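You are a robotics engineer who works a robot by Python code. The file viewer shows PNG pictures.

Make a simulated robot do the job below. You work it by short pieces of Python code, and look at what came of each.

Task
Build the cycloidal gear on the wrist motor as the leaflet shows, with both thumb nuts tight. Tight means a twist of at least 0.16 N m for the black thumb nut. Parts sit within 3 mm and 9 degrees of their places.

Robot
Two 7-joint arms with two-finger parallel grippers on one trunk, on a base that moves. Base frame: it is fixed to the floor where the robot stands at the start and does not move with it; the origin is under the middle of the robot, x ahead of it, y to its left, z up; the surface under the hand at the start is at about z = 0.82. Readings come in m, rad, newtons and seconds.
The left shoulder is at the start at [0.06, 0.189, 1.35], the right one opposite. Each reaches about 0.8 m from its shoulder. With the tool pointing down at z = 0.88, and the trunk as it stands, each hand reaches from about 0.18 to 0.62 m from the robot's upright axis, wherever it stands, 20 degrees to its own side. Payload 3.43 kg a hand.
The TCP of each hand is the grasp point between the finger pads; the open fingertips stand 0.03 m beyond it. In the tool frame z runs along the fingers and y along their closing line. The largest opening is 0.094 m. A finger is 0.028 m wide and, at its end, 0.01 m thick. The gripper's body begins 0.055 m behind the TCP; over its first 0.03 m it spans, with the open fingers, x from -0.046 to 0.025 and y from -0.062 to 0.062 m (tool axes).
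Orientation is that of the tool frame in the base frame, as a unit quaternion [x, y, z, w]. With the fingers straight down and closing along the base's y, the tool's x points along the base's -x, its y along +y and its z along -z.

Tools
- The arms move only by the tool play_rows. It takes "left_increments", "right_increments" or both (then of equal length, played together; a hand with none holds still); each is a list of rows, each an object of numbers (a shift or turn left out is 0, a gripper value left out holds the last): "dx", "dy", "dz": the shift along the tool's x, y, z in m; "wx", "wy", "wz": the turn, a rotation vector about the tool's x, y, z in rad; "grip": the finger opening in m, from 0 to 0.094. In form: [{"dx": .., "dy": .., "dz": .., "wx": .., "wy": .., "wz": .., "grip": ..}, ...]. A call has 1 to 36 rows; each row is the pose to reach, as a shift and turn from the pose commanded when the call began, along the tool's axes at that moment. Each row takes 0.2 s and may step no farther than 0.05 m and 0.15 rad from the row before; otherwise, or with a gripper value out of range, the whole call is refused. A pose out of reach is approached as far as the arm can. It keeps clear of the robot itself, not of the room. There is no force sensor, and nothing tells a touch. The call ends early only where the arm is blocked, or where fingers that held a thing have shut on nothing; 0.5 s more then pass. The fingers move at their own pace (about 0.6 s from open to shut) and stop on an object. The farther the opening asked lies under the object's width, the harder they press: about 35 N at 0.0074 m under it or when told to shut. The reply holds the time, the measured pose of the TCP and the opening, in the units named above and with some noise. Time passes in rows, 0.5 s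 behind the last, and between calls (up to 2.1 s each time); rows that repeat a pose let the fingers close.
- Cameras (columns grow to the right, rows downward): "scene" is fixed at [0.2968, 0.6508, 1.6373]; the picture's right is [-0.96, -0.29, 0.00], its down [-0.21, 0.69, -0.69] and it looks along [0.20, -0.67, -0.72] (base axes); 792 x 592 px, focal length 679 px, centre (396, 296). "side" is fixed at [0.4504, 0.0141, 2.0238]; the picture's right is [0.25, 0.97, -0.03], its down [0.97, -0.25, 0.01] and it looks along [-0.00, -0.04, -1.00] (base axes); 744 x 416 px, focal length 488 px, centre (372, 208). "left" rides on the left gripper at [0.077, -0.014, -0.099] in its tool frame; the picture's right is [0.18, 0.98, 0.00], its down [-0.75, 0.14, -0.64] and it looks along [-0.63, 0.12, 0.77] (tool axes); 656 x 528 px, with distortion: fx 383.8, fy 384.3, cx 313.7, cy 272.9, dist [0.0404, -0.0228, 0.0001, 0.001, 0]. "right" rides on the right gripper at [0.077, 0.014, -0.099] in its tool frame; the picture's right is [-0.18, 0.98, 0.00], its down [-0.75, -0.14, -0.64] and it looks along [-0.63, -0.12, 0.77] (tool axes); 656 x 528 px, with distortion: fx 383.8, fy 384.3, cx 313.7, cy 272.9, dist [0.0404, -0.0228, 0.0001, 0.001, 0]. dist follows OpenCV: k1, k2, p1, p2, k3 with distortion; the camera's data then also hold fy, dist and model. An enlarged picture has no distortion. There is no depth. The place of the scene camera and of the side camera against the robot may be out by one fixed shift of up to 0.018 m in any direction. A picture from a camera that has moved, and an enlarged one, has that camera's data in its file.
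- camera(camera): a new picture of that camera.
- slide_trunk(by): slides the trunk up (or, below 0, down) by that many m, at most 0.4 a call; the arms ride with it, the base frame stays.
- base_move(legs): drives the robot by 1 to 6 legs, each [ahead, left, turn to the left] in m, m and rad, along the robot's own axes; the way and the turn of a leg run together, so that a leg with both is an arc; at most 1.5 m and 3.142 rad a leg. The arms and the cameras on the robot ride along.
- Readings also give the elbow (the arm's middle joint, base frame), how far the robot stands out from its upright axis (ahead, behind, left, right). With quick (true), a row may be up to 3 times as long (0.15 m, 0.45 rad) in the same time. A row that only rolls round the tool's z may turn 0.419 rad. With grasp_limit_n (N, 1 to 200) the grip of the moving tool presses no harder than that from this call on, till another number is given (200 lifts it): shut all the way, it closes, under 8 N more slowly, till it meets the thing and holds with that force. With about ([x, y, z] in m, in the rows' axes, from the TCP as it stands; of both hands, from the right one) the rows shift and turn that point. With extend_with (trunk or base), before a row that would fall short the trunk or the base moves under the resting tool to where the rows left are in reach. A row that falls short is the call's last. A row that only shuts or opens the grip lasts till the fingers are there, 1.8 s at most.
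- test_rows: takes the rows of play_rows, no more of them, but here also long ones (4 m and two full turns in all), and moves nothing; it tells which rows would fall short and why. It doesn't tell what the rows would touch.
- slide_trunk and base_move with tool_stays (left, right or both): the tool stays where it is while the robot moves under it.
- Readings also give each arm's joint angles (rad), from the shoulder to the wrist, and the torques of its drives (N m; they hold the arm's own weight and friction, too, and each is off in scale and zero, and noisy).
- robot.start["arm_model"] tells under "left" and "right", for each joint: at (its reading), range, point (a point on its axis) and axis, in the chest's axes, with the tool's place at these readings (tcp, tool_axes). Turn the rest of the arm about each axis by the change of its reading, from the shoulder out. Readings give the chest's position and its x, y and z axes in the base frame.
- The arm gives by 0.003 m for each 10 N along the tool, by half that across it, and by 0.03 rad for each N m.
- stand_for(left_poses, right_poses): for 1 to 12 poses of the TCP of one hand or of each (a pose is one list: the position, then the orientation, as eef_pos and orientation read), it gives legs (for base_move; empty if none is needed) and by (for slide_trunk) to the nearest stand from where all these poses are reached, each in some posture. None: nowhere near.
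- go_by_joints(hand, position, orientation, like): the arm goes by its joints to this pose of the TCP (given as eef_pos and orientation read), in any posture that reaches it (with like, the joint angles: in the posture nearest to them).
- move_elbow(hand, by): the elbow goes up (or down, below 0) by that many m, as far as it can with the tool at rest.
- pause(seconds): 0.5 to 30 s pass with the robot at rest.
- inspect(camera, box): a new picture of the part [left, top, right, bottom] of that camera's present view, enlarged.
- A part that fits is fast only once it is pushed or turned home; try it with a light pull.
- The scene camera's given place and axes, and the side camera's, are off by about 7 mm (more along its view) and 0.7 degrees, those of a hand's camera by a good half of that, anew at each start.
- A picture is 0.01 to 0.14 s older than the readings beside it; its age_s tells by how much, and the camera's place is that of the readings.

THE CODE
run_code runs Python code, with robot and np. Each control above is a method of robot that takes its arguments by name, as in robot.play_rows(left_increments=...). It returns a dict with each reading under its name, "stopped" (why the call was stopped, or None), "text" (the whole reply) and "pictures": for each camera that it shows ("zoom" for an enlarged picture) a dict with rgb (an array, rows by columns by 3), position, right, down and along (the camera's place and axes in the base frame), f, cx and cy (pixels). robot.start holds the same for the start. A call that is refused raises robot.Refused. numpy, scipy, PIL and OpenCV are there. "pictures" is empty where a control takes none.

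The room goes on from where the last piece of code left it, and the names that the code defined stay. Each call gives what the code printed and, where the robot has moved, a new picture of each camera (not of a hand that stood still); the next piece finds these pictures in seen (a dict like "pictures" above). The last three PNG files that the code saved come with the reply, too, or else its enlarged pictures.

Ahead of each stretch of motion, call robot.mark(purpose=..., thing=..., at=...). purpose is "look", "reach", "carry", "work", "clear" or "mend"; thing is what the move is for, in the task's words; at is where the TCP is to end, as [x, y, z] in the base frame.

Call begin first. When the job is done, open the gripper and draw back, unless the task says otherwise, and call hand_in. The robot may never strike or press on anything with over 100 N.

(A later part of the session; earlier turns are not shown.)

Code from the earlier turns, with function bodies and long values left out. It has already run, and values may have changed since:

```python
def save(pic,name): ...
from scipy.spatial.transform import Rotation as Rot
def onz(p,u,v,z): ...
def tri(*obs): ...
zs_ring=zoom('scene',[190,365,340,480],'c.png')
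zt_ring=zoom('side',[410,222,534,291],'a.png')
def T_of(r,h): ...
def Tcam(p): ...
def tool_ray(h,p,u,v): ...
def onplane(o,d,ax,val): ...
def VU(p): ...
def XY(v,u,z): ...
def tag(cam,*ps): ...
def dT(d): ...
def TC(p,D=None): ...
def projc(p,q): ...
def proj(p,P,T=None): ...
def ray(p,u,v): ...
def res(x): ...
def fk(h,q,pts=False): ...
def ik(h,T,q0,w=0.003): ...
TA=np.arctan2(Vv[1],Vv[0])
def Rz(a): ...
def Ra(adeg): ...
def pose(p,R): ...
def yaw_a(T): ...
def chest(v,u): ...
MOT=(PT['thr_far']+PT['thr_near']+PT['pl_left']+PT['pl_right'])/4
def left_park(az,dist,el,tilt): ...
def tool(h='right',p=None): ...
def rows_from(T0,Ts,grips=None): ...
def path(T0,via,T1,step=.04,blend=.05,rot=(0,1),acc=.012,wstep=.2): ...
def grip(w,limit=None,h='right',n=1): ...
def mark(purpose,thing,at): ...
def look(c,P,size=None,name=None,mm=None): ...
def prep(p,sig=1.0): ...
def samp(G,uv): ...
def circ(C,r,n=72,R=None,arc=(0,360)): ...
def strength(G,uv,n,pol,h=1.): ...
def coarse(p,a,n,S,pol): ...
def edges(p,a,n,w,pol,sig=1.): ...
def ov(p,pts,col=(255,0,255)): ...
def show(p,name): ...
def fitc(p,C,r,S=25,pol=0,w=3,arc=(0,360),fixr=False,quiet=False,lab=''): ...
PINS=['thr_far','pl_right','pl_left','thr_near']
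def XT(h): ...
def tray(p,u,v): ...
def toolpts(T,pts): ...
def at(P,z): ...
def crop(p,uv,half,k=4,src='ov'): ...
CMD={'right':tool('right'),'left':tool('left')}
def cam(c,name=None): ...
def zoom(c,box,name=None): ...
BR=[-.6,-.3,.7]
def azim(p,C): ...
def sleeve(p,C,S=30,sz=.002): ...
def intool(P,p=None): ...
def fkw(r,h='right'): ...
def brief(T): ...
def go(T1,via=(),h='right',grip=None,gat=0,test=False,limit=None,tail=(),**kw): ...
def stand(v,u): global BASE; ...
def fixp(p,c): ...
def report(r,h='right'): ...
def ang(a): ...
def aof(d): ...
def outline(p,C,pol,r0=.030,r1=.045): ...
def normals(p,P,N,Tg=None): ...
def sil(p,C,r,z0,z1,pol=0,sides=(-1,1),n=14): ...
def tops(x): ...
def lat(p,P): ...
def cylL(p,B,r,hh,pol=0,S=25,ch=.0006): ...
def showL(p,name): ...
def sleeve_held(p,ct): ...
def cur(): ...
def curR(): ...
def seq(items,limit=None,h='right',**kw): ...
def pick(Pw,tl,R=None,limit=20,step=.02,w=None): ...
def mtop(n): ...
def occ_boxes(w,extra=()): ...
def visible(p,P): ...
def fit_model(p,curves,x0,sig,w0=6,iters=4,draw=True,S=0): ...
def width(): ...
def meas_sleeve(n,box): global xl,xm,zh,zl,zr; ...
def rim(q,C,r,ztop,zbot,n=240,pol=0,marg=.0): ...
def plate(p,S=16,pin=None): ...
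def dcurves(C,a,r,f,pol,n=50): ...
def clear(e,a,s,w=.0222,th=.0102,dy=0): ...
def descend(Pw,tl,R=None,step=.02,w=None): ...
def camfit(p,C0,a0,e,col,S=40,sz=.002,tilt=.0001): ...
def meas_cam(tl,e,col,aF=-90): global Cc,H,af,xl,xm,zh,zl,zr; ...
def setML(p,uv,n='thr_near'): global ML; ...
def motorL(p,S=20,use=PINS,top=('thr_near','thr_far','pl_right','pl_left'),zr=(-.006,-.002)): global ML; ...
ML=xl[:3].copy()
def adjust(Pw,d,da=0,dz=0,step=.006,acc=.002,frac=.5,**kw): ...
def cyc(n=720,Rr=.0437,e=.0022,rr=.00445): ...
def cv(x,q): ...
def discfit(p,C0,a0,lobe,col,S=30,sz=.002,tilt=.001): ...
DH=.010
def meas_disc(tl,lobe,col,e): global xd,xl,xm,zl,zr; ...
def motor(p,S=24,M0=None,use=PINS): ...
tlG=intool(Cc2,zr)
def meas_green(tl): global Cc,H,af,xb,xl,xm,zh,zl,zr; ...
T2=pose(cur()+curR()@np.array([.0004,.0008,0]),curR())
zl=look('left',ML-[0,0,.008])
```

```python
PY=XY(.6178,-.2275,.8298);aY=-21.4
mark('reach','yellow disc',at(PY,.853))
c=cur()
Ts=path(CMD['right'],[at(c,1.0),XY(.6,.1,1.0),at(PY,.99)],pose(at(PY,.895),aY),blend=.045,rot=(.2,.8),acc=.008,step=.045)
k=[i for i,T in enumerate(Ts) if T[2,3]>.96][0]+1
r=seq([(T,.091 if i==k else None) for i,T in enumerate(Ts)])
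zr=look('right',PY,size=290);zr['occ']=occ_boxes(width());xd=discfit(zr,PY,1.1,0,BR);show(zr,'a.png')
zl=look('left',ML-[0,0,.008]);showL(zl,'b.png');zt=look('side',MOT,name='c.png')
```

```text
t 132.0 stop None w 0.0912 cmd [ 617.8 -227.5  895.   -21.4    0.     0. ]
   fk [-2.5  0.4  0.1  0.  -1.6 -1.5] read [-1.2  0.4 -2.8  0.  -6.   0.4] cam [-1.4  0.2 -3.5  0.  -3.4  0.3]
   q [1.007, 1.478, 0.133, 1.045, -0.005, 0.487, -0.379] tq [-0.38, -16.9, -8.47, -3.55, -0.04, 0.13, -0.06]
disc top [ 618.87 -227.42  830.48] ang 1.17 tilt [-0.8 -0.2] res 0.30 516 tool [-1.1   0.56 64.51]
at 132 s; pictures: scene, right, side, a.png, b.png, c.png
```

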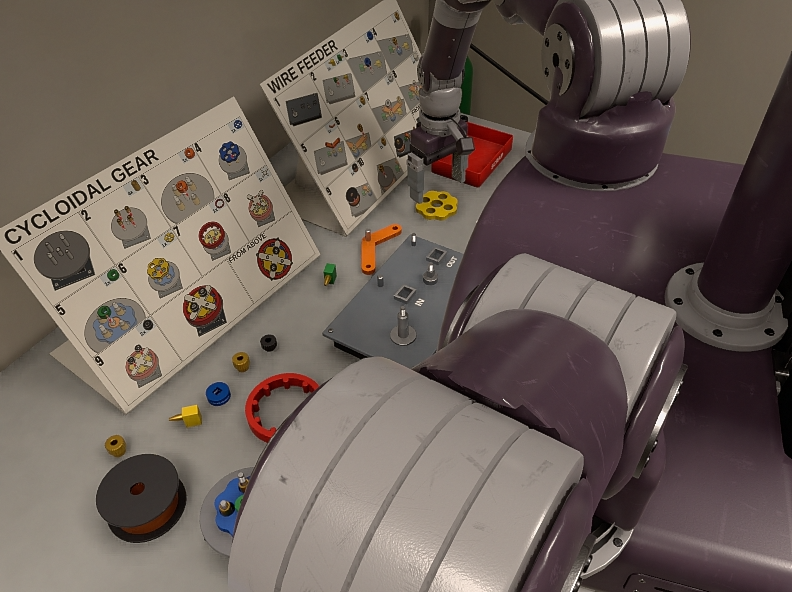

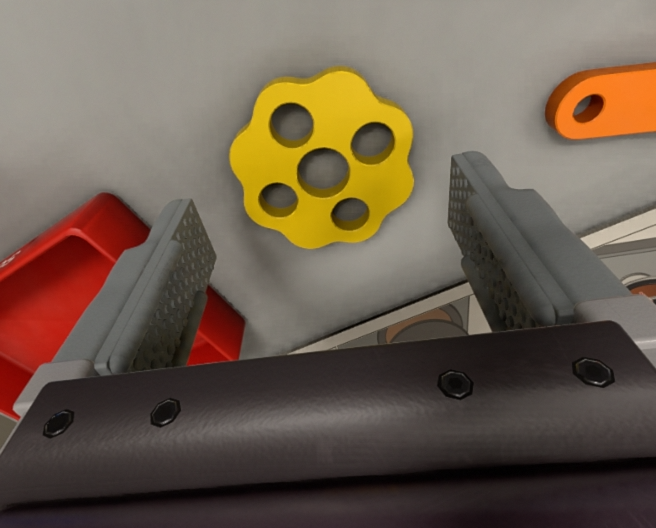

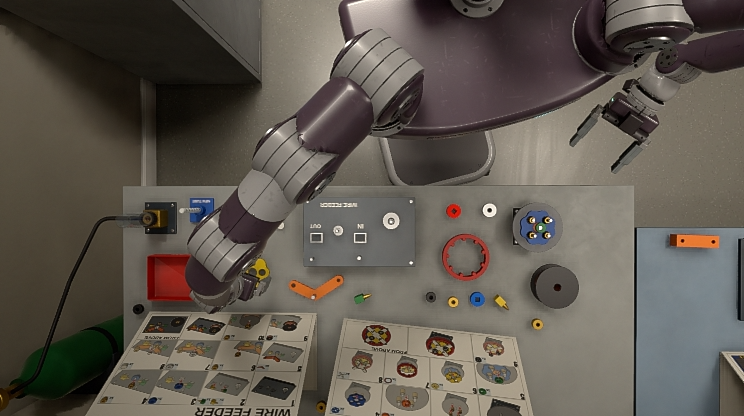

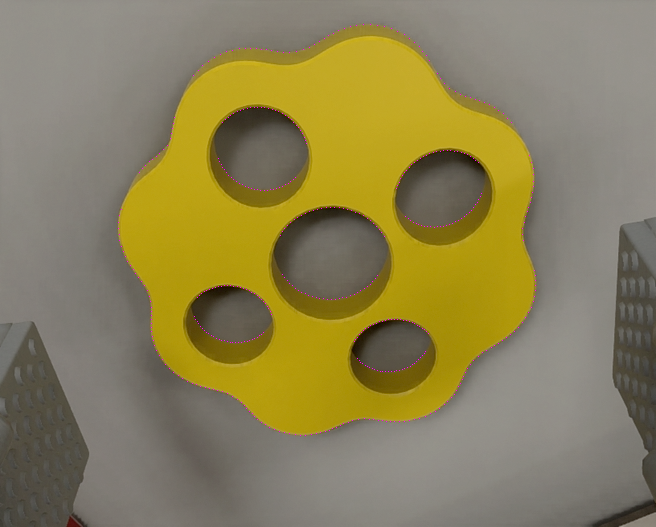

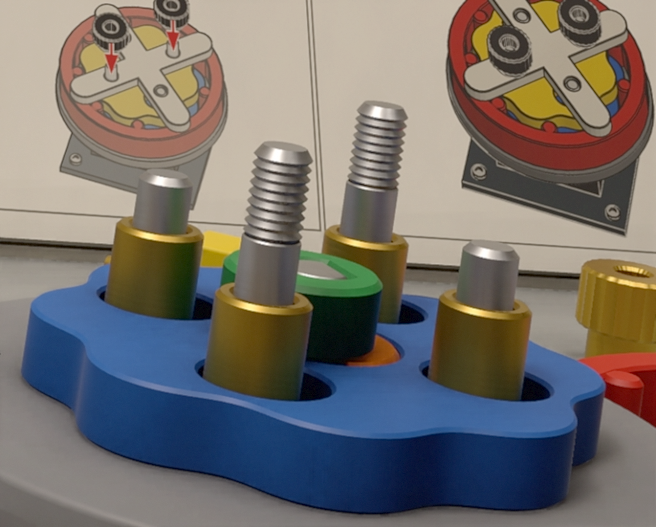

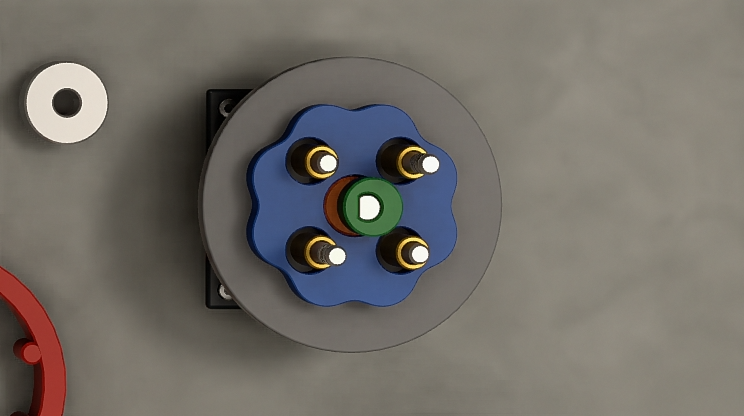

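```python
r=pick(xd[:3],[0,0,.0228],limit=14)
assert .075<width()<.08
zr=zoom('right',[170,70,470,311]);zr['occ']=occ_boxes(width());xd=discfit(zr,xd[:3],xd[3],0,BR)
tlD=intool(xd[:3],zr);aM=yaw_a(zr['cmd'])+(44.9-xd[3]);print(aM);assert np.linalg.norm(tlD-[0,0,.0228])<.003
MC=XY(.5044,.4543,.8980)
pm=MC+XY(0,.0018,-.0285+.0235+.010)-Ra(aM)@tlD
mark('carry','yellow disc',pm-[0,0,.0135])
r=go(pose(at(pm,.9465),aM),via=[at(cur(),1.0),XY(.6,.1,1.0),at(pm,1.0)],blend=.045,rot=(.2,.85),step=.045)
zp=cam('right');zp['occ']=occ_boxes(width());Cd=toolpts(zp['cmd'],tlD);zp['cyl']=[(Cd,.0425,Cd[2]-.010,Cd[2])];xm=plate(zp,S=8)
zr=zoom('right',[170,70,470,311]);zr['occ']=occ_boxes(width());xd=discfit(zr,Cd,45,0,BR,tilt=.01)
d=xd[:3]-xm[:3]-XY(0,.0022,0);print(VU(d)*1000);assert np.linalg.norm(d[:2])<.002
r=adjust(xd[:3],d,44.9-xd[3],.9465-pm[2],frac=.3)
def meas_y():
    global zr,zl,xm,xd,xp
    tt=tops(np.r_[MC,0]);pc=[(q,.0046,.87,q[2]) for q in tt.values()]
    zr=zoom('right',[170,70,470,311]);zr['occ']=occ_boxes(width());zr['cyl']=pc;xd=discfit(zr,toolpts(zr['cmd'],tlD),45,0,BR,tilt=.01,S=8)
    zr['cyl']=[];xm=motor(zr,S=14,use=['thr_near','thr_far'] if xd[2]>MC[2]+.002 else PINS)
    zp=cam('right');zp['occ']=occ_boxes(width());zp['cyl']=[(xd[:3],.0425,xd[2]-.010,xd[2])];xp=plate(zp,S=8)
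    d=xd[:3]-[0,0,DH]-(xm[:3]+XY(0,.0022,-.0285));print('disc offset VU',np.round(VU(d)*1000,2),'ang err %.2f'%(xd[3]-45-xm[3]))
    show(zr,'a.png');zl=look('left',ML-[0,0,.003],size=150);showL(zl,'b.png');return d
d=meas_y()
```

```text
t 134.5 stop None w 0.078 cmd [ 618.9 -227.4  853.3  -21.4    0.     0. ]
   fk [-3.3  0.8  0.5  0.  -8.2  1.7] read [-1.  -1.7 -1.7  0.  -8.   0.5] cam [-0.2  0.3 -1.8 -0.1 -9.5  1.8]
   q [1.005, 1.649, 0.091, 0.881, -0.009, 0.529, -0.375] tq [-0.7, -16.8, -8.83, -3.92, -0.08, 0.05, -0.01]
disc top [ 618.13 -227.17  829.4 ] ang 1.23 tilt [-0.9  0.6] res 0.30 488 tool [ 0.57  0.01 23.89]
22.242005782527528
t 140.2 stop None w 0.0779 cmd [504.9 456.3 946.5  22.2   0.    0. ]
   fk [-2.   1.3 -0.4  0.  -1.9 -0.2] read [-2.1 -0.5 -1.3 -0.1 -5.7 -1.9] cam [-1.1  0.2 -1.1 -0.1 -6.5 -0.3]
   q [-0.749, 1.159, 0.284, 1.379, 0.014, 0.319, 0.597] tq [0.3, -15.7, -8.49, -3.05, -0.02, 0.22, -0.06]
plate [505.1897 454.677  898.5473] 0.004275695053457691 0.4701514697070213 122
disc top [504.33 456.1  922.53] ang 44.74 tilt [ 0.8 -5.4] res 0.39 444 tool [ 0.54 -0.   23.97]
[-0.8566 -0.7745 23.9806]
t 141.9 stop None w 0.0779 cmd [505.8 457.1 926.9  22.4   0.    0. ]
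   fk [-2.5  0.8 -0.6 -0.2 -3.1 -1.9] read [-1.9  0.3 -1.6 -0.3 -5.1 -3.8] cam [-1.8 -0.3 -1.  -0.3 -5.6 -2.5]
   q [-0.749, 1.222, 0.281, 1.326, 0.014, 0.314, 0.597] tq [-0.02, -15.74, -8.64, -2.74, 0.0, 0.02, -0.01]
disc top [505.14 456.81 903.05] ang 44.80 tilt [ 0.6 -4.9] res 0.32 422 tool [ 0.59  0.   23.85]
motor [504.37 454.95 898.31] ang -0.03 res 0.28 117
plate [504.9269 455.0429 898.3539] 0.003812936760165917 0.5729776620840991 115
disc offset VU [ 0.76 -0.34 23.24] ang err -0.17
at 142 s; pictures: scene, right, side, a.png, b.png
```

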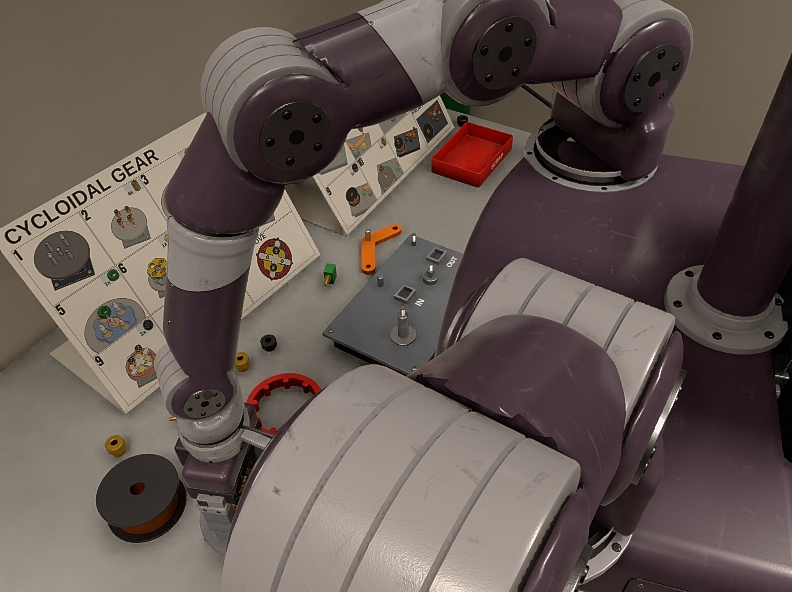

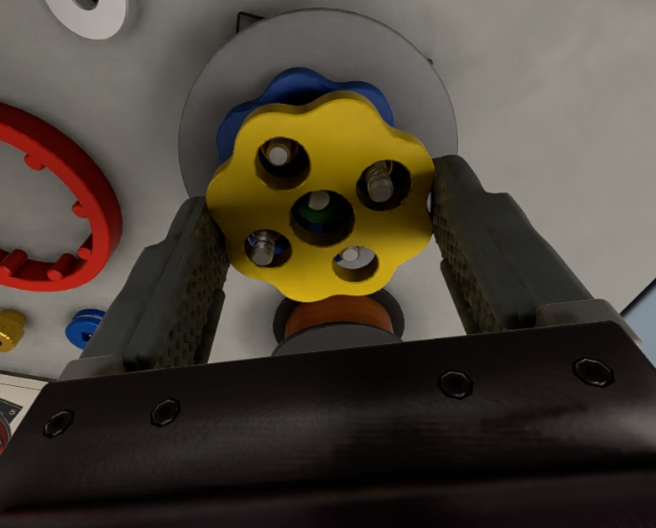

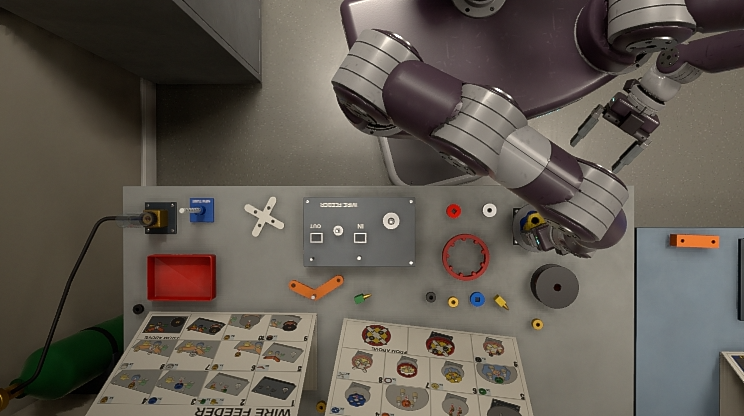

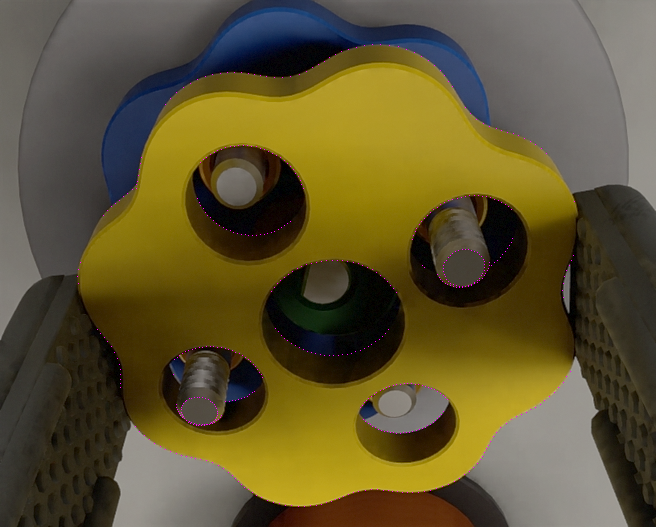

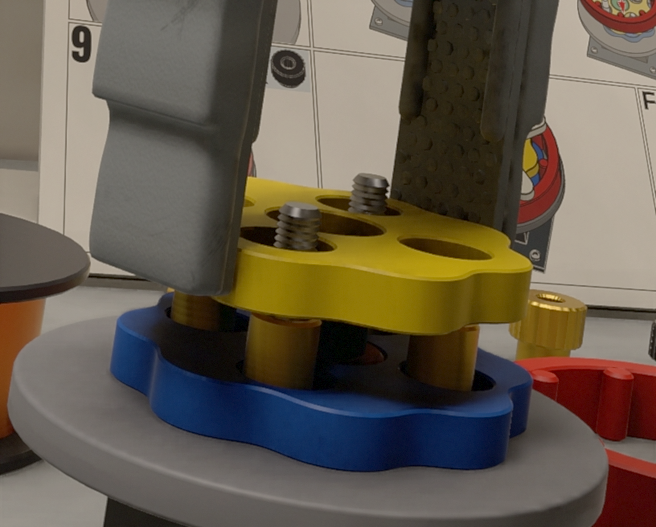

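```python
xm=motor(zr,S=14);d=xd[:3]-[0,0,DH]-(xm[:3]+XY(0,.0021,-.0285));print(VU(d)*1000)
r=adjust(xd[:3],d,.1,d[2]-.0102,step=.0025,acc=.001,frac=.06)
d=meas_y()
```

```text
motor [504.39 454.94 898.2 ] ang -0.04 res 0.35 236
[ 0.7501 -0.232  23.3478]
t 143.6 stop None w 0.0779 cmd [505.  457.3 913.7  22.5   0.    0. ]
   fk [-1.8  0.7 -0.3  0.2 -3.5 -2.7] read [-0.4 -1.5 -0.9  0.2 -4.4 -5.7] cam [-0.5 -0.4 -1.2  0.1 -5.9 -2.3]
   q [-0.749, 1.264, 0.278, 1.29, 0.014, 0.312, 0.588] tq [0.74, -15.74, -8.08, -2.59, 0.02, 0.03, 0.0]
disc top [504.43 457.01 889.79] ang 45.30 tilt [ 1.7 -5.7] res 0.40 334 tool [ 0.56 -0.04 23.96]
motor [503.81 455.14 897.94] ang -0.13 res 0.41 232
plate [504.3183 455.2154 897.8721] 0.0024809129298700968 0.5465264288578416 115
disc offset VU [ 0.62 -0.33 10.36] ang err 0.43
at 144 s; pictures: scene, right, side, a.png, b.png
```

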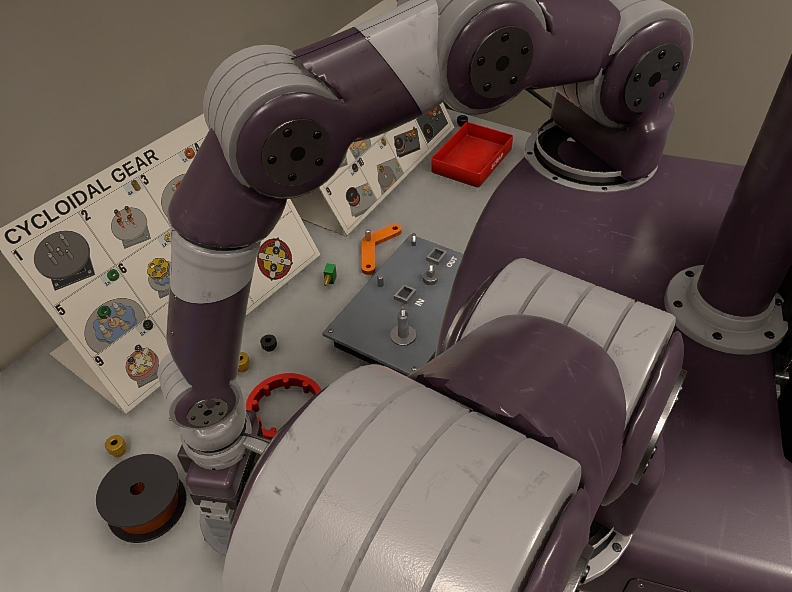

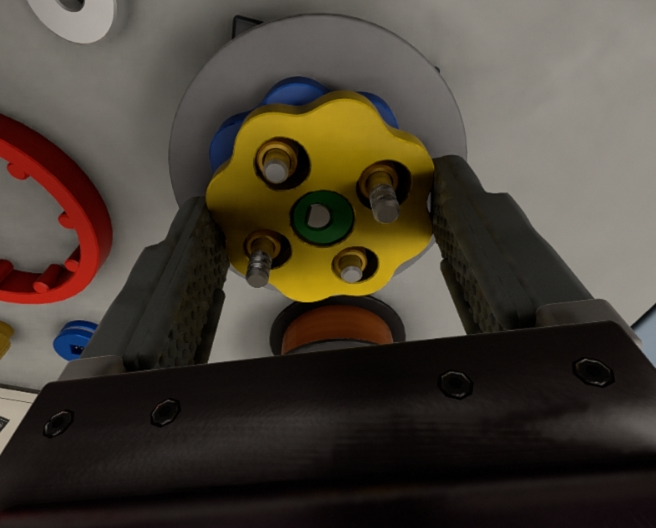

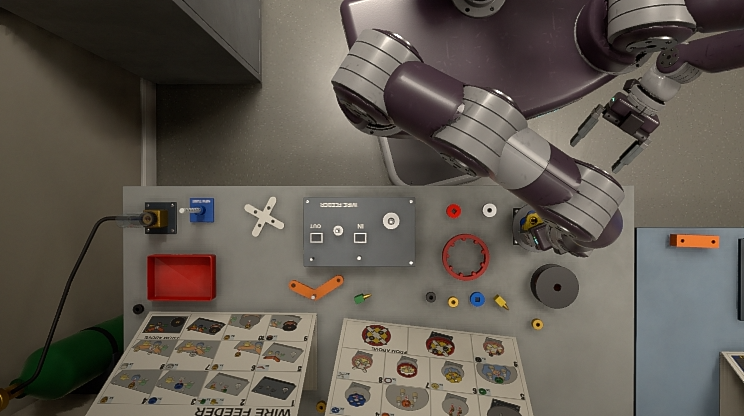

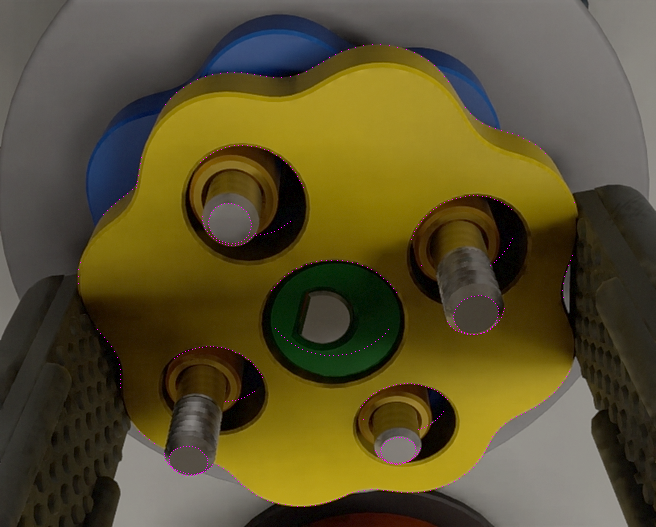

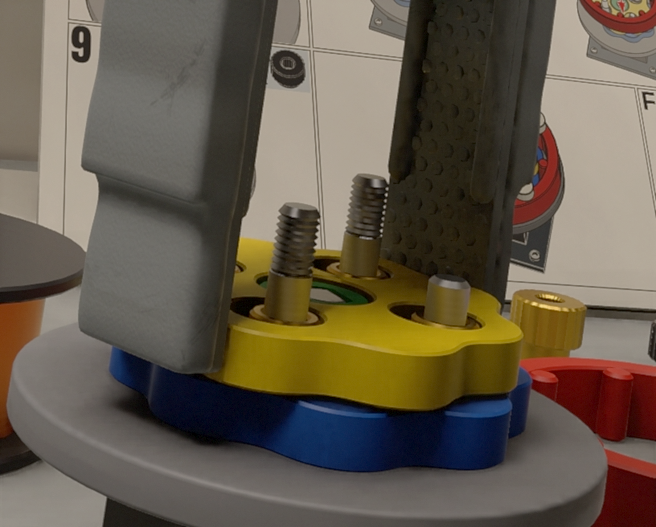

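```python
r=grip(.090)
PR=XY(.5780,.2940,.8405);aR=-4
pg=PR-Ra(aR)@np.array([0,.0481,.023])
mark('reach','red ring',pg)
r=go(pose(at(pg,.90),aR),via=[at(cur(),.975),at(pg,.975)],blend=.03,rot=(.25,.75),grip=.034,gat=.4,step=.035,acc=.01,limit=200)
RED=[-.8,.4,.4]
RP=dict(Ro=.0565,H=.0205,Rp=.0437,rp=.004,ch=.0008)
def ringfit(ps,C0,a0,S=20,tilt=.001,free=(),sz=.002,t0=(0,0),w0=6):
    ps=ps if isinstance(ps,list) else [ps]
    x0=np.r_[C0,a0,t0,[RP[k] for k in free]]
    def cv(x,q):
        g=dict(RP);g.update(zip(free,x[6:]));Rt=Rot.from_rotvec([x[4],x[5],0]).as_matrix();up=Rt[:,2];o=TC(q)[:3,3]
        P0,N0=circ(C0,RP['Ro'],200);s=((P0-o)*N0).sum(1);P,N=circ(x[:3],g['Ro'],200,R=Rt)
        c=[(P[s>.004]-up*g['ch'],N[s>.004],RED),(P[s<-.004]-up*(g['H']-g['ch']),N[s<-.004],RED)]
        for k in range(9):
            e0=ang(a0+40*k);c0=C0+RP['Rp']*e0;cc=x[:3]+Rt@(g['Rp']*ang(x[3]+40*k));aw=a0+40*k+np.degrees(TA)
            P0,N0=circ(c0,.004,24,arc=(aw+75,aw+285));s=((P0-o)*N0).sum(1)/np.linalg.norm((c0-o)[:2]);P,N=circ(cc,g['rp'],24,R=Rt,arc=(aw+75,aw+285))
            v=(c0-o)[:2];v/=np.linalg.norm(v);inward=-(v@e0[:2])
            if inward>-.1 and (s>.2).any(): c.append((P[s>.2]-up*g['ch'],N[s>.2],RED))
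            if inward<.1 and (s<-.2).any(): c.append((P[s<-.2]-up*(g['H']-g['ch']),N[s<-.2],RED))
        return c
    x,rs,n=fit_model(ps,cv,x0,[.002,.002,sz,2,tilt,tilt]+[.001]*len(free),w0=w0,S=S,iters=5)
    print('ring top',np.round(VU(x[:3])*1000,2),'ang %.2f'%x[3],'tilt',np.round(x[4:6]*1000,1),dict(zip(free,np.round(x[6:]*1000,2))),'res %.2f'%rs,n,'tool',np.round(intool(x[:3],ps[0])*1000,2));return x
for p in(zt_ring,zs_ring): p.pop('ov',None)
x=ringfit([zt_ring,zs_ring],XY(.5778,.2942,.839),26,S=0,free=('Ro','H','Rp','rp'));show(zs_ring,'b.png')
RP.update(zip(('Ro','H','Rp','rp'),x[6:]))
zr=zoom('right',[260,10,620,300]);zr['occ']=occ_boxes(width());xr=ringfit(zr,PR,26);show(zr,'a.png')
zt=look('side',MOT);xy_=discfit(zt,MOT+XY(0,.0022,-.0085),45,0,BR,S=8,sz=.0002);xm=motor(zt,M0=MOT);show(zt,'c.png')
```

```text
t 144.2 stop None w 0.0898 cmd [505.  457.3 913.7  22.5   0.    0. ]
   fk [-3.5  0.2 -0.8  0.2 -5.1 -5.2] read [-1.8  0.8 -1.   0.2 -3.8 -7.6] cam [-2.2  0.  -0.5  0.1 -7.  -4.3]
   q [-0.752, 1.264, 0.279, 1.292, 0.014, 0.312, 0.592] tq [-0.13, -15.43, -8.04, -2.62, 0.04, 0.12, -0.06]
t 147.3 stop None w 0.0338 cmd [574.6 246.  900.   -4.    0.    0. ]
   fk [-1.9  1.  -1.9 -0.2 -5.4 -3.8] read [-1.   0.4 -0.7 -0.2 -9.8 -2.9] cam [-0.5  1.2 -2.2 -0.1 -6.9 -3. ]
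   q [-0.209, 1.103, 0.539, 1.489, 0.087, 0.017, 0.445] tq [-0.29, -13.07, -6.52, -0.89, 0.06, 0.02, -0.08]
ring top [578.13 294.09 837.95] ang 25.98 tilt [-1.1 -0.8] {'Ro': np.float64(55.86), 'H': np.float64(19.63), 'Rp': np.float64(43.97), 'rp': np.float64(4.31)} res 0.20 675 tool [-0.12 48.2  62.05]
ring top [577.64 294.7  840.56] ang 26.04 tilt [-0.5  0.4] {} res 0.20 262 tool [ 0.2  49.   59.26]
disc top [504.9  456.74 887.43] ang 45.19 tilt [-0.3  0.1] res 0.50 440 tool [ 84.28 205.34  12.57]
motor [504.71 454.68 895.49] ang -0.08 res 0.39 228
at 147 s; pictures: scene, right, side, b.png, a.png, c.png
```

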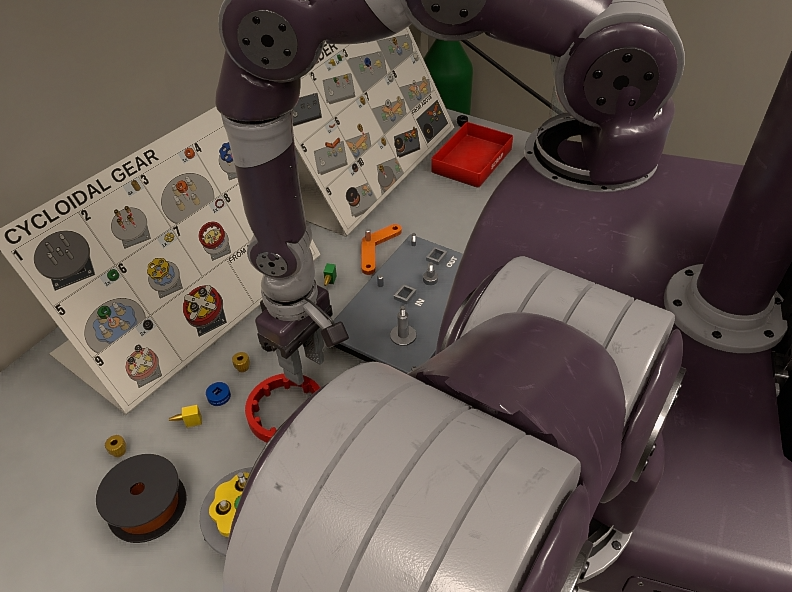

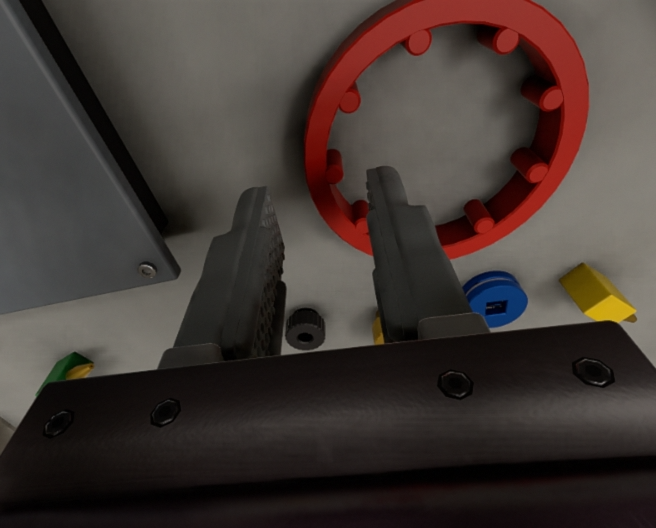

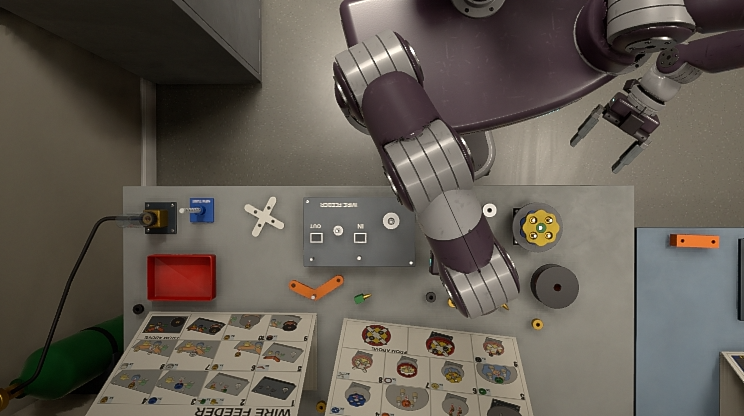

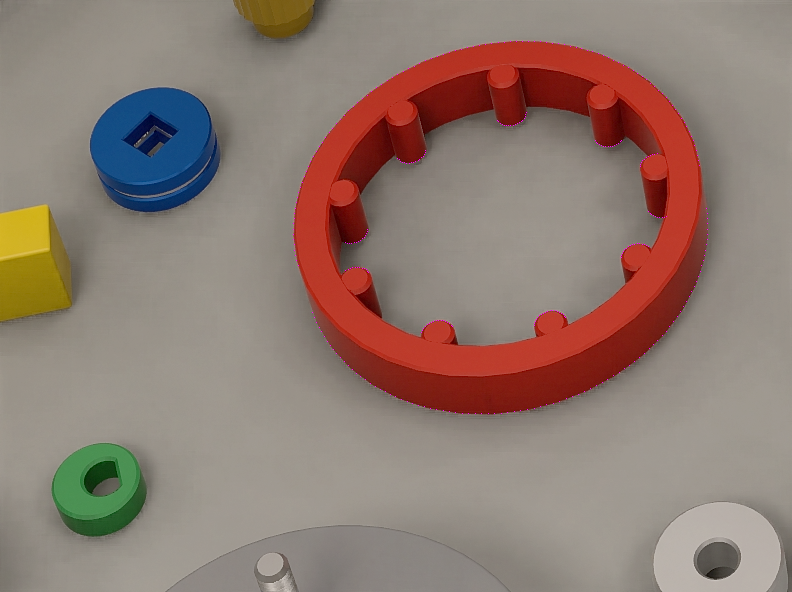

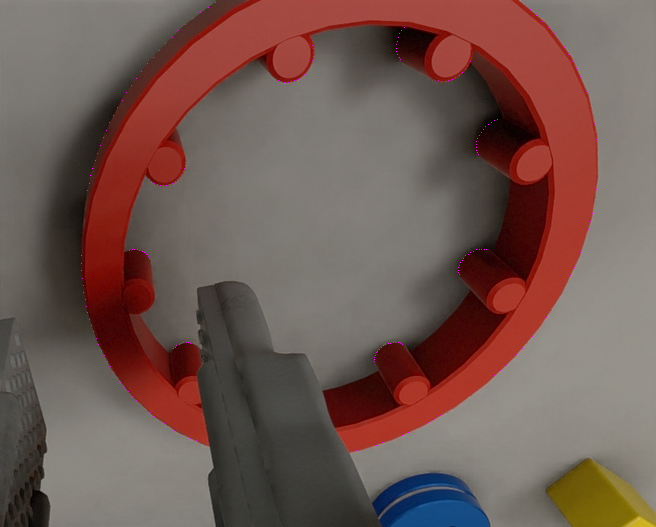

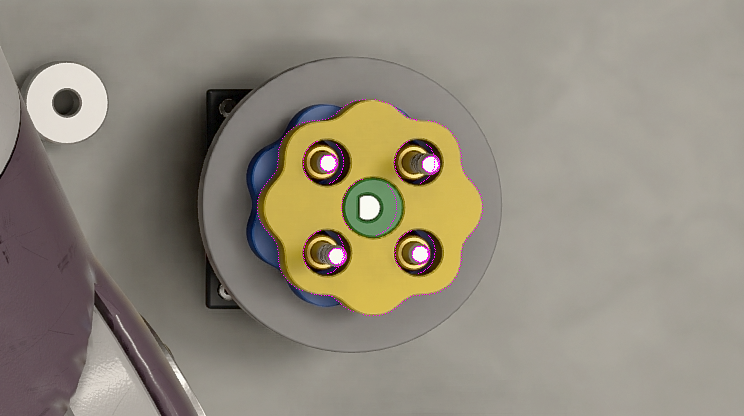

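```python
r=descend(xr[:3],[0,.0478,.0228],w=.027)
zr=zoom('right',[270,10,656,320]);zr['occ']=occ_boxes(width());xr=ringfit(zr,xr[:3],26)
e=intool(xr[:3],zr)-[0,.0478,.0228];assert np.abs(e).max()<.003
T1=pose(cur()+curR()@e*.8,curR())
r=seq([(T1,None),(T1,0)],limit=35)
zr=zoom('right',[270,10,656,320]);zr['occ']=occ_boxes(width());xr=ringfit(zr,xr[:3],26,tilt=.02);tlR=intool(xr[:3],zr)
mark('carry','red ring',MC+XY(0,-.0478,.022))
r=go(pose(cur()+[0,0,.03],curR()),step=.015,acc=.005)
zr=zoom('right',[270,10,656,320]);zr['occ']=occ_boxes(width());xr=ringfit(zr,toolpts(zr['cmd'],tlR),26,tilt=.05,w0=10);show(zr,'a.png')
zl=look('left',xr[:3],size=170);showL(zl,'b.png')
```

```text
t 148.7 stop None w 0.0265 cmd [574.3 247.  863.4  -4.    0.    0. ]
   fk [-2.4  0.3 -0.5 -0.1 -6.9 -5.4] read [ -2.    0.2  -0.9  -0.2 -11.6  -5. ] cam [-0.9 -0.6 -0.8 -0.1 -9.9 -6. ]
   q [-0.211, 1.232, 0.515, 1.393, 0.08, 0.01, 0.452] tq [0.02, -14.46, -5.97, -1.16, -0.01, 0.0, -0.07]
ring top [577.35 294.52 838.2 ] ang 26.02 tilt [-0.6  0.8] {} res 0.30 261 tool [ 0.18 47.75 24.86]
t 149.8 stop None w 0.0155 cmd [574.2 247.  861.7  -4.    0.    0. ]
   fk [-2.7  0.6 -0.6 -0.2 -0.2 -3.2] read [-1.9 -0.9 -0.1 -0.2 -1.8 -2.2] cam [-0.8  0.4 -0.7 -0.1 -1.  -1. ]
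   q [-0.213, 1.234, 0.522, 1.389, 0.082, -0.002, 0.454] tq [-0.14, -13.67, -6.24, -1.52, -0.02, 0.09, -0.06]
ring top [577.84 294.6  838.88] ang 25.94 tilt [-2.2  2.1] {} res 0.30 266 tool [-0.23 47.8  22.73]
t 151.1 stop None w 0.0155 cmd [574.2 247.  891.7  -4.    0.    0. ]
   fk [-3.2  1.4 -1.2 -0.1 -0.5 -2.5] read [-1.7 -0.8 -2.4 -0.2 -1.8 -2.2] cam [-1.2  0.4 -0.5 -0.1 -2.1 -2.5]
   q [-0.215, 1.122, 0.55, 1.466, 0.084, 0.005, 0.452] tq [0.43, -13.92, -7.19, -1.43, -0.01, 0.03, -0.03]
ring top [577.81 294.67 868.83] ang 25.99 tilt [-3.7 -0.3] {} res 0.21 270 tool [-0.25 47.88 22.75]
at 151 s; pictures: scene, right, side, a.png, b.png
```

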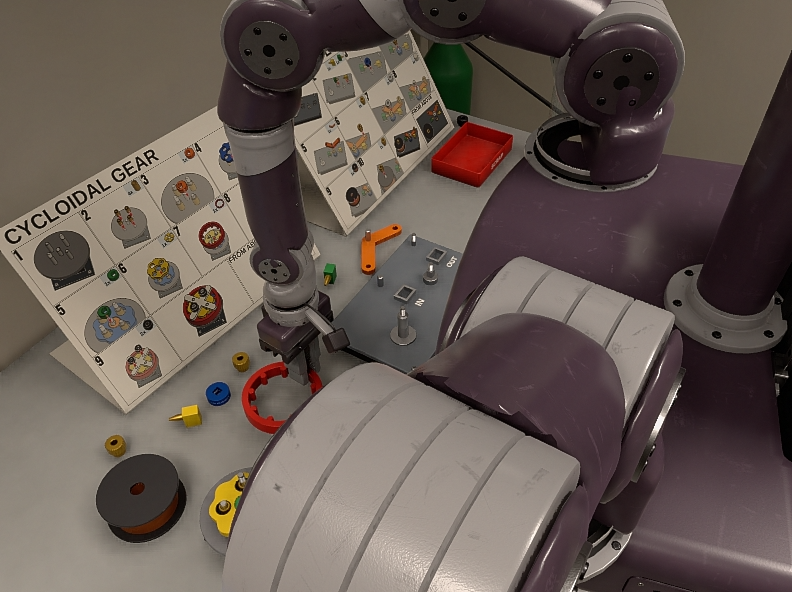

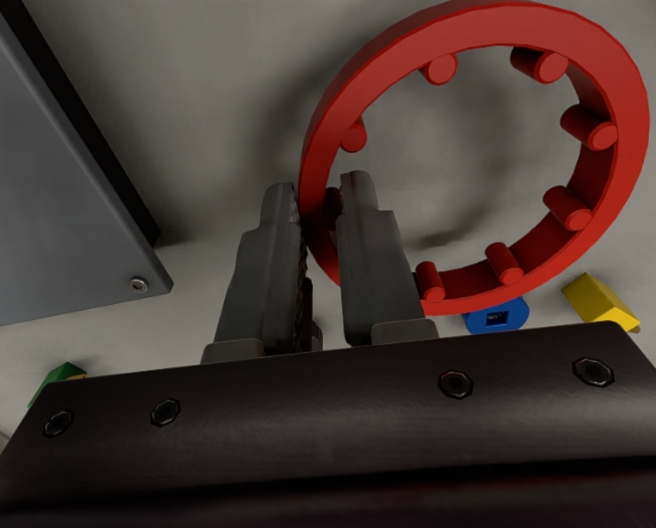

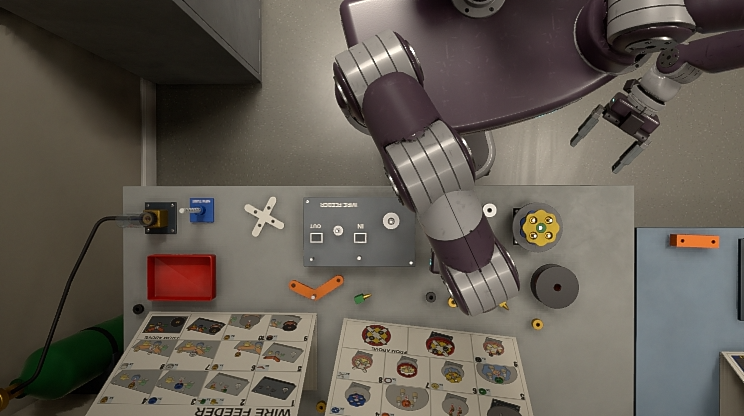

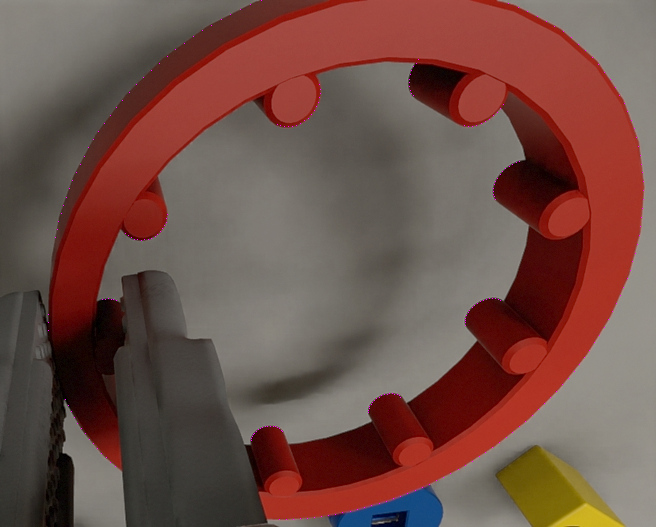

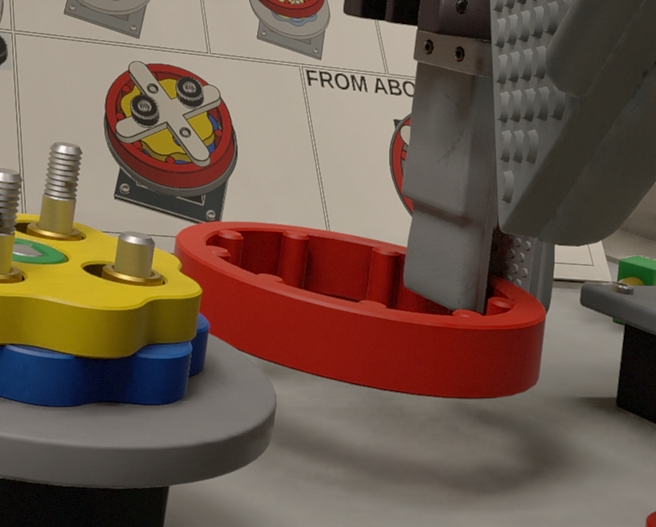

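```python
tlR=intool(xr[:3],zr);aM=yaw_a(zr['cmd'])+(30-xr[3])
MC=XY(.5043,.4548,.8980)
pm=MC+[0,0,-.0285+.0235+.0198]-Ra(aM)@tlR
r=go(pose(pm,aM),via=[at(cur(),.985),at(pm,.985)],blend=.025,step=.03,acc=.008)
def meas_ring():
    global zr,zl,xm,xr,xy_
    tt=tops(np.r_[MC,0]);pc=[(q,.0046,.87,q[2]) for q in tt.values()]
    zr=zoom('right',[270,10,656,320]);zr['occ']=occ_boxes(width());zr['cyl']=pc+([(MC,.0425,.87,MC[2]-.008)] if cur()[2]<.931 else []);xr=ringfit(zr,toolpts(zr['cmd'],tlR),30,tilt=.03,S=6,w0=4)
    zr['cyl']=[];zm=zoom('right',[340,70,600,279]);zm['occ']=occ_boxes(width());xm=motor(zm,S=16,use=['thr_near','pl_left','thr_far']+(['pl_right'] if cur()[2]<.931 else []))
    d=xr[:3]-[0,0,.0198]-(xm[:3]+[0,0,-.0285]);print('ring offset VU',np.round(VU(d)*1000,2),'ang err %.2f'%(xr[3]-30-xm[3]))
    zl=look('left',ML-[0,0,.003],size=170);show(zr,'a.png');show(zm,'c.png');showL(zl,'b.png');return d
d=meas_ring()
```

```text
t 154.1 stop None w 0.0155 cmd [504.  406.9 935.6  -0.1   0.    0. ]
   fk [-3.7  0.6  1.6  0.  -2.6 -0.5] read [-1.5 -0.5 -0.3 -0.1 -4.  -0.5] cam [-0.6 -0.9  0.9 -0.2 -5.4 -2.5]
   q [-0.681, 1.04, 0.492, 1.415, 0.024, 0.195, 0.909] tq [0.06, -14.99, -7.38, -1.94, 0.02, 0.01, -0.09]
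ring top [504.29 454.68 912.85] ang 29.92 tilt [-2.5  3.5] {} res 0.39 268 tool [-0.24 47.78 22.63]
motor [504.45 455.48 896.49] ang 0.04 res 0.28 160
ring offset VU [-0.16 -0.81 25.06] ang err -0.12
at 154 s; pictures: scene, right, side, a.png, c.png, b.png
```

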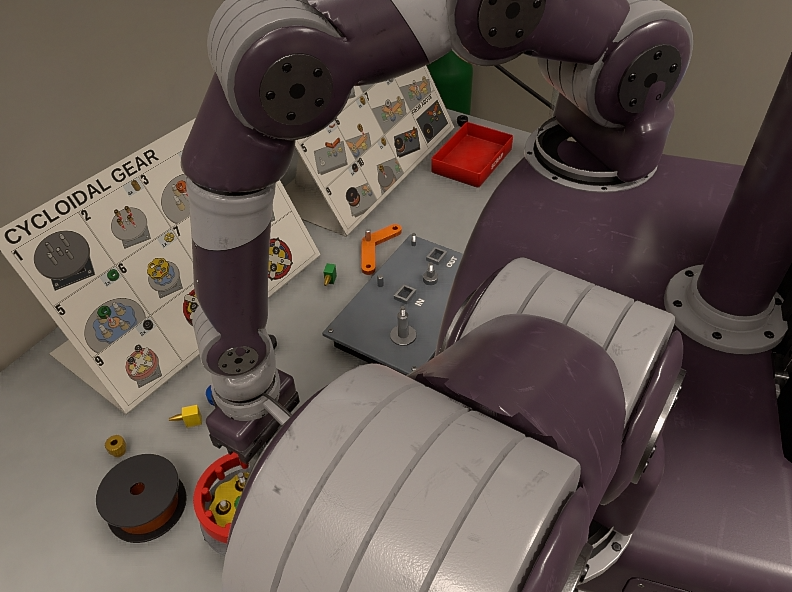

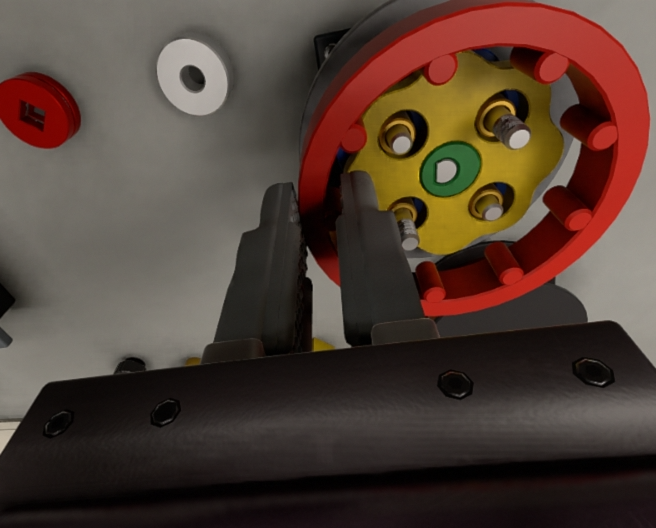

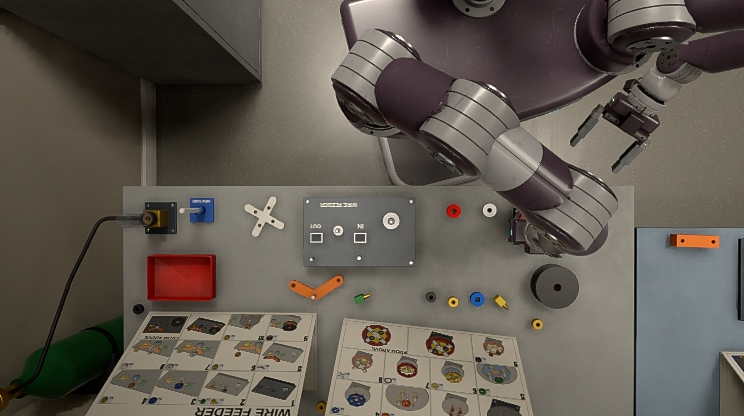

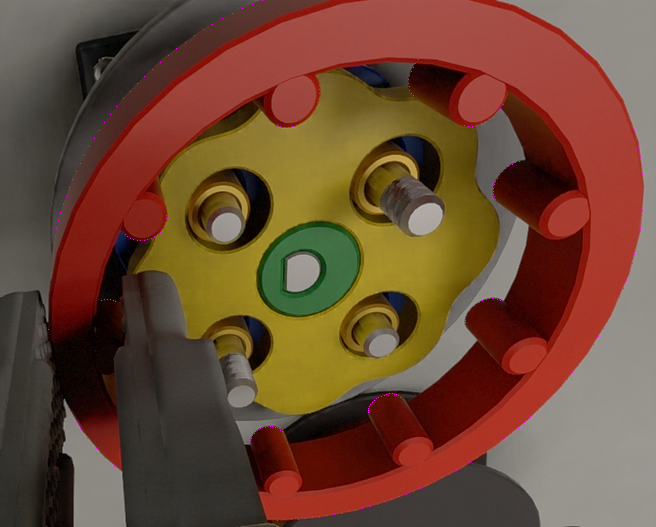

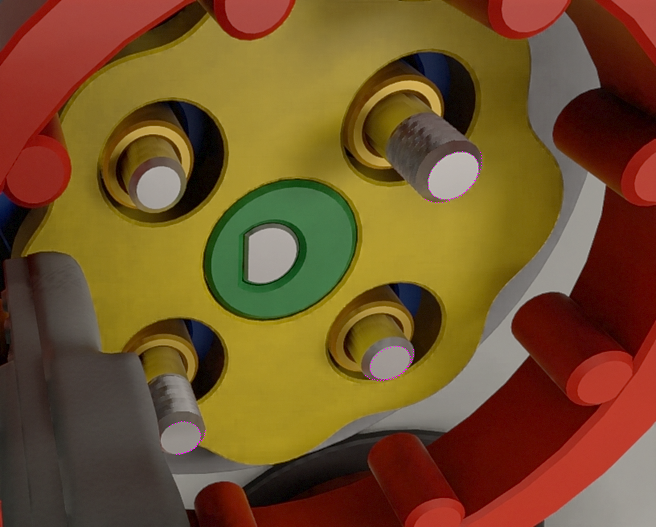

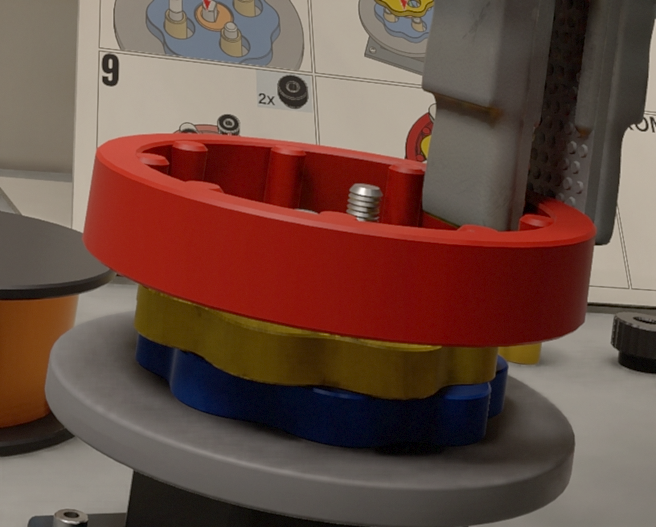

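```python
r=adjust(xr[:3],d,.05,.0115,step=.0025,acc=.001,frac=.1)
d=meas_ring()
```

```text
t 155.6 stop None w 0.0155 cmd [504.2 407.7 924.1  -0.    0.    0. ]
   fk [-3.5  0.9  0.9 -0.2 -3.8 -2.1] read [-1.9 -0.6 -1.6 -0.2 -4.  -0.5] cam [-0.6  0.5 -1.1 -0.3 -6.7  0.7]
   q [-0.682, 1.084, 0.485, 1.381, 0.024, 0.194, 0.911] tq [0.99, -14.77, -7.46, -2.65, 0.07, -0.06, -0.04]
ring top [504.33 455.2  902.01] ang 29.69 tilt [-6.4  7.5] {} res 0.30 174 tool [-0.05 47.48 22.01]
motor [504.22 454.51 897.5 ] ang -0.03 res 0.50 209
ring offset VU [ 0.1   0.69 13.21] ang err -0.28
at 156 s; pictures: scene, right, side, a.png, c.png, b.png
```

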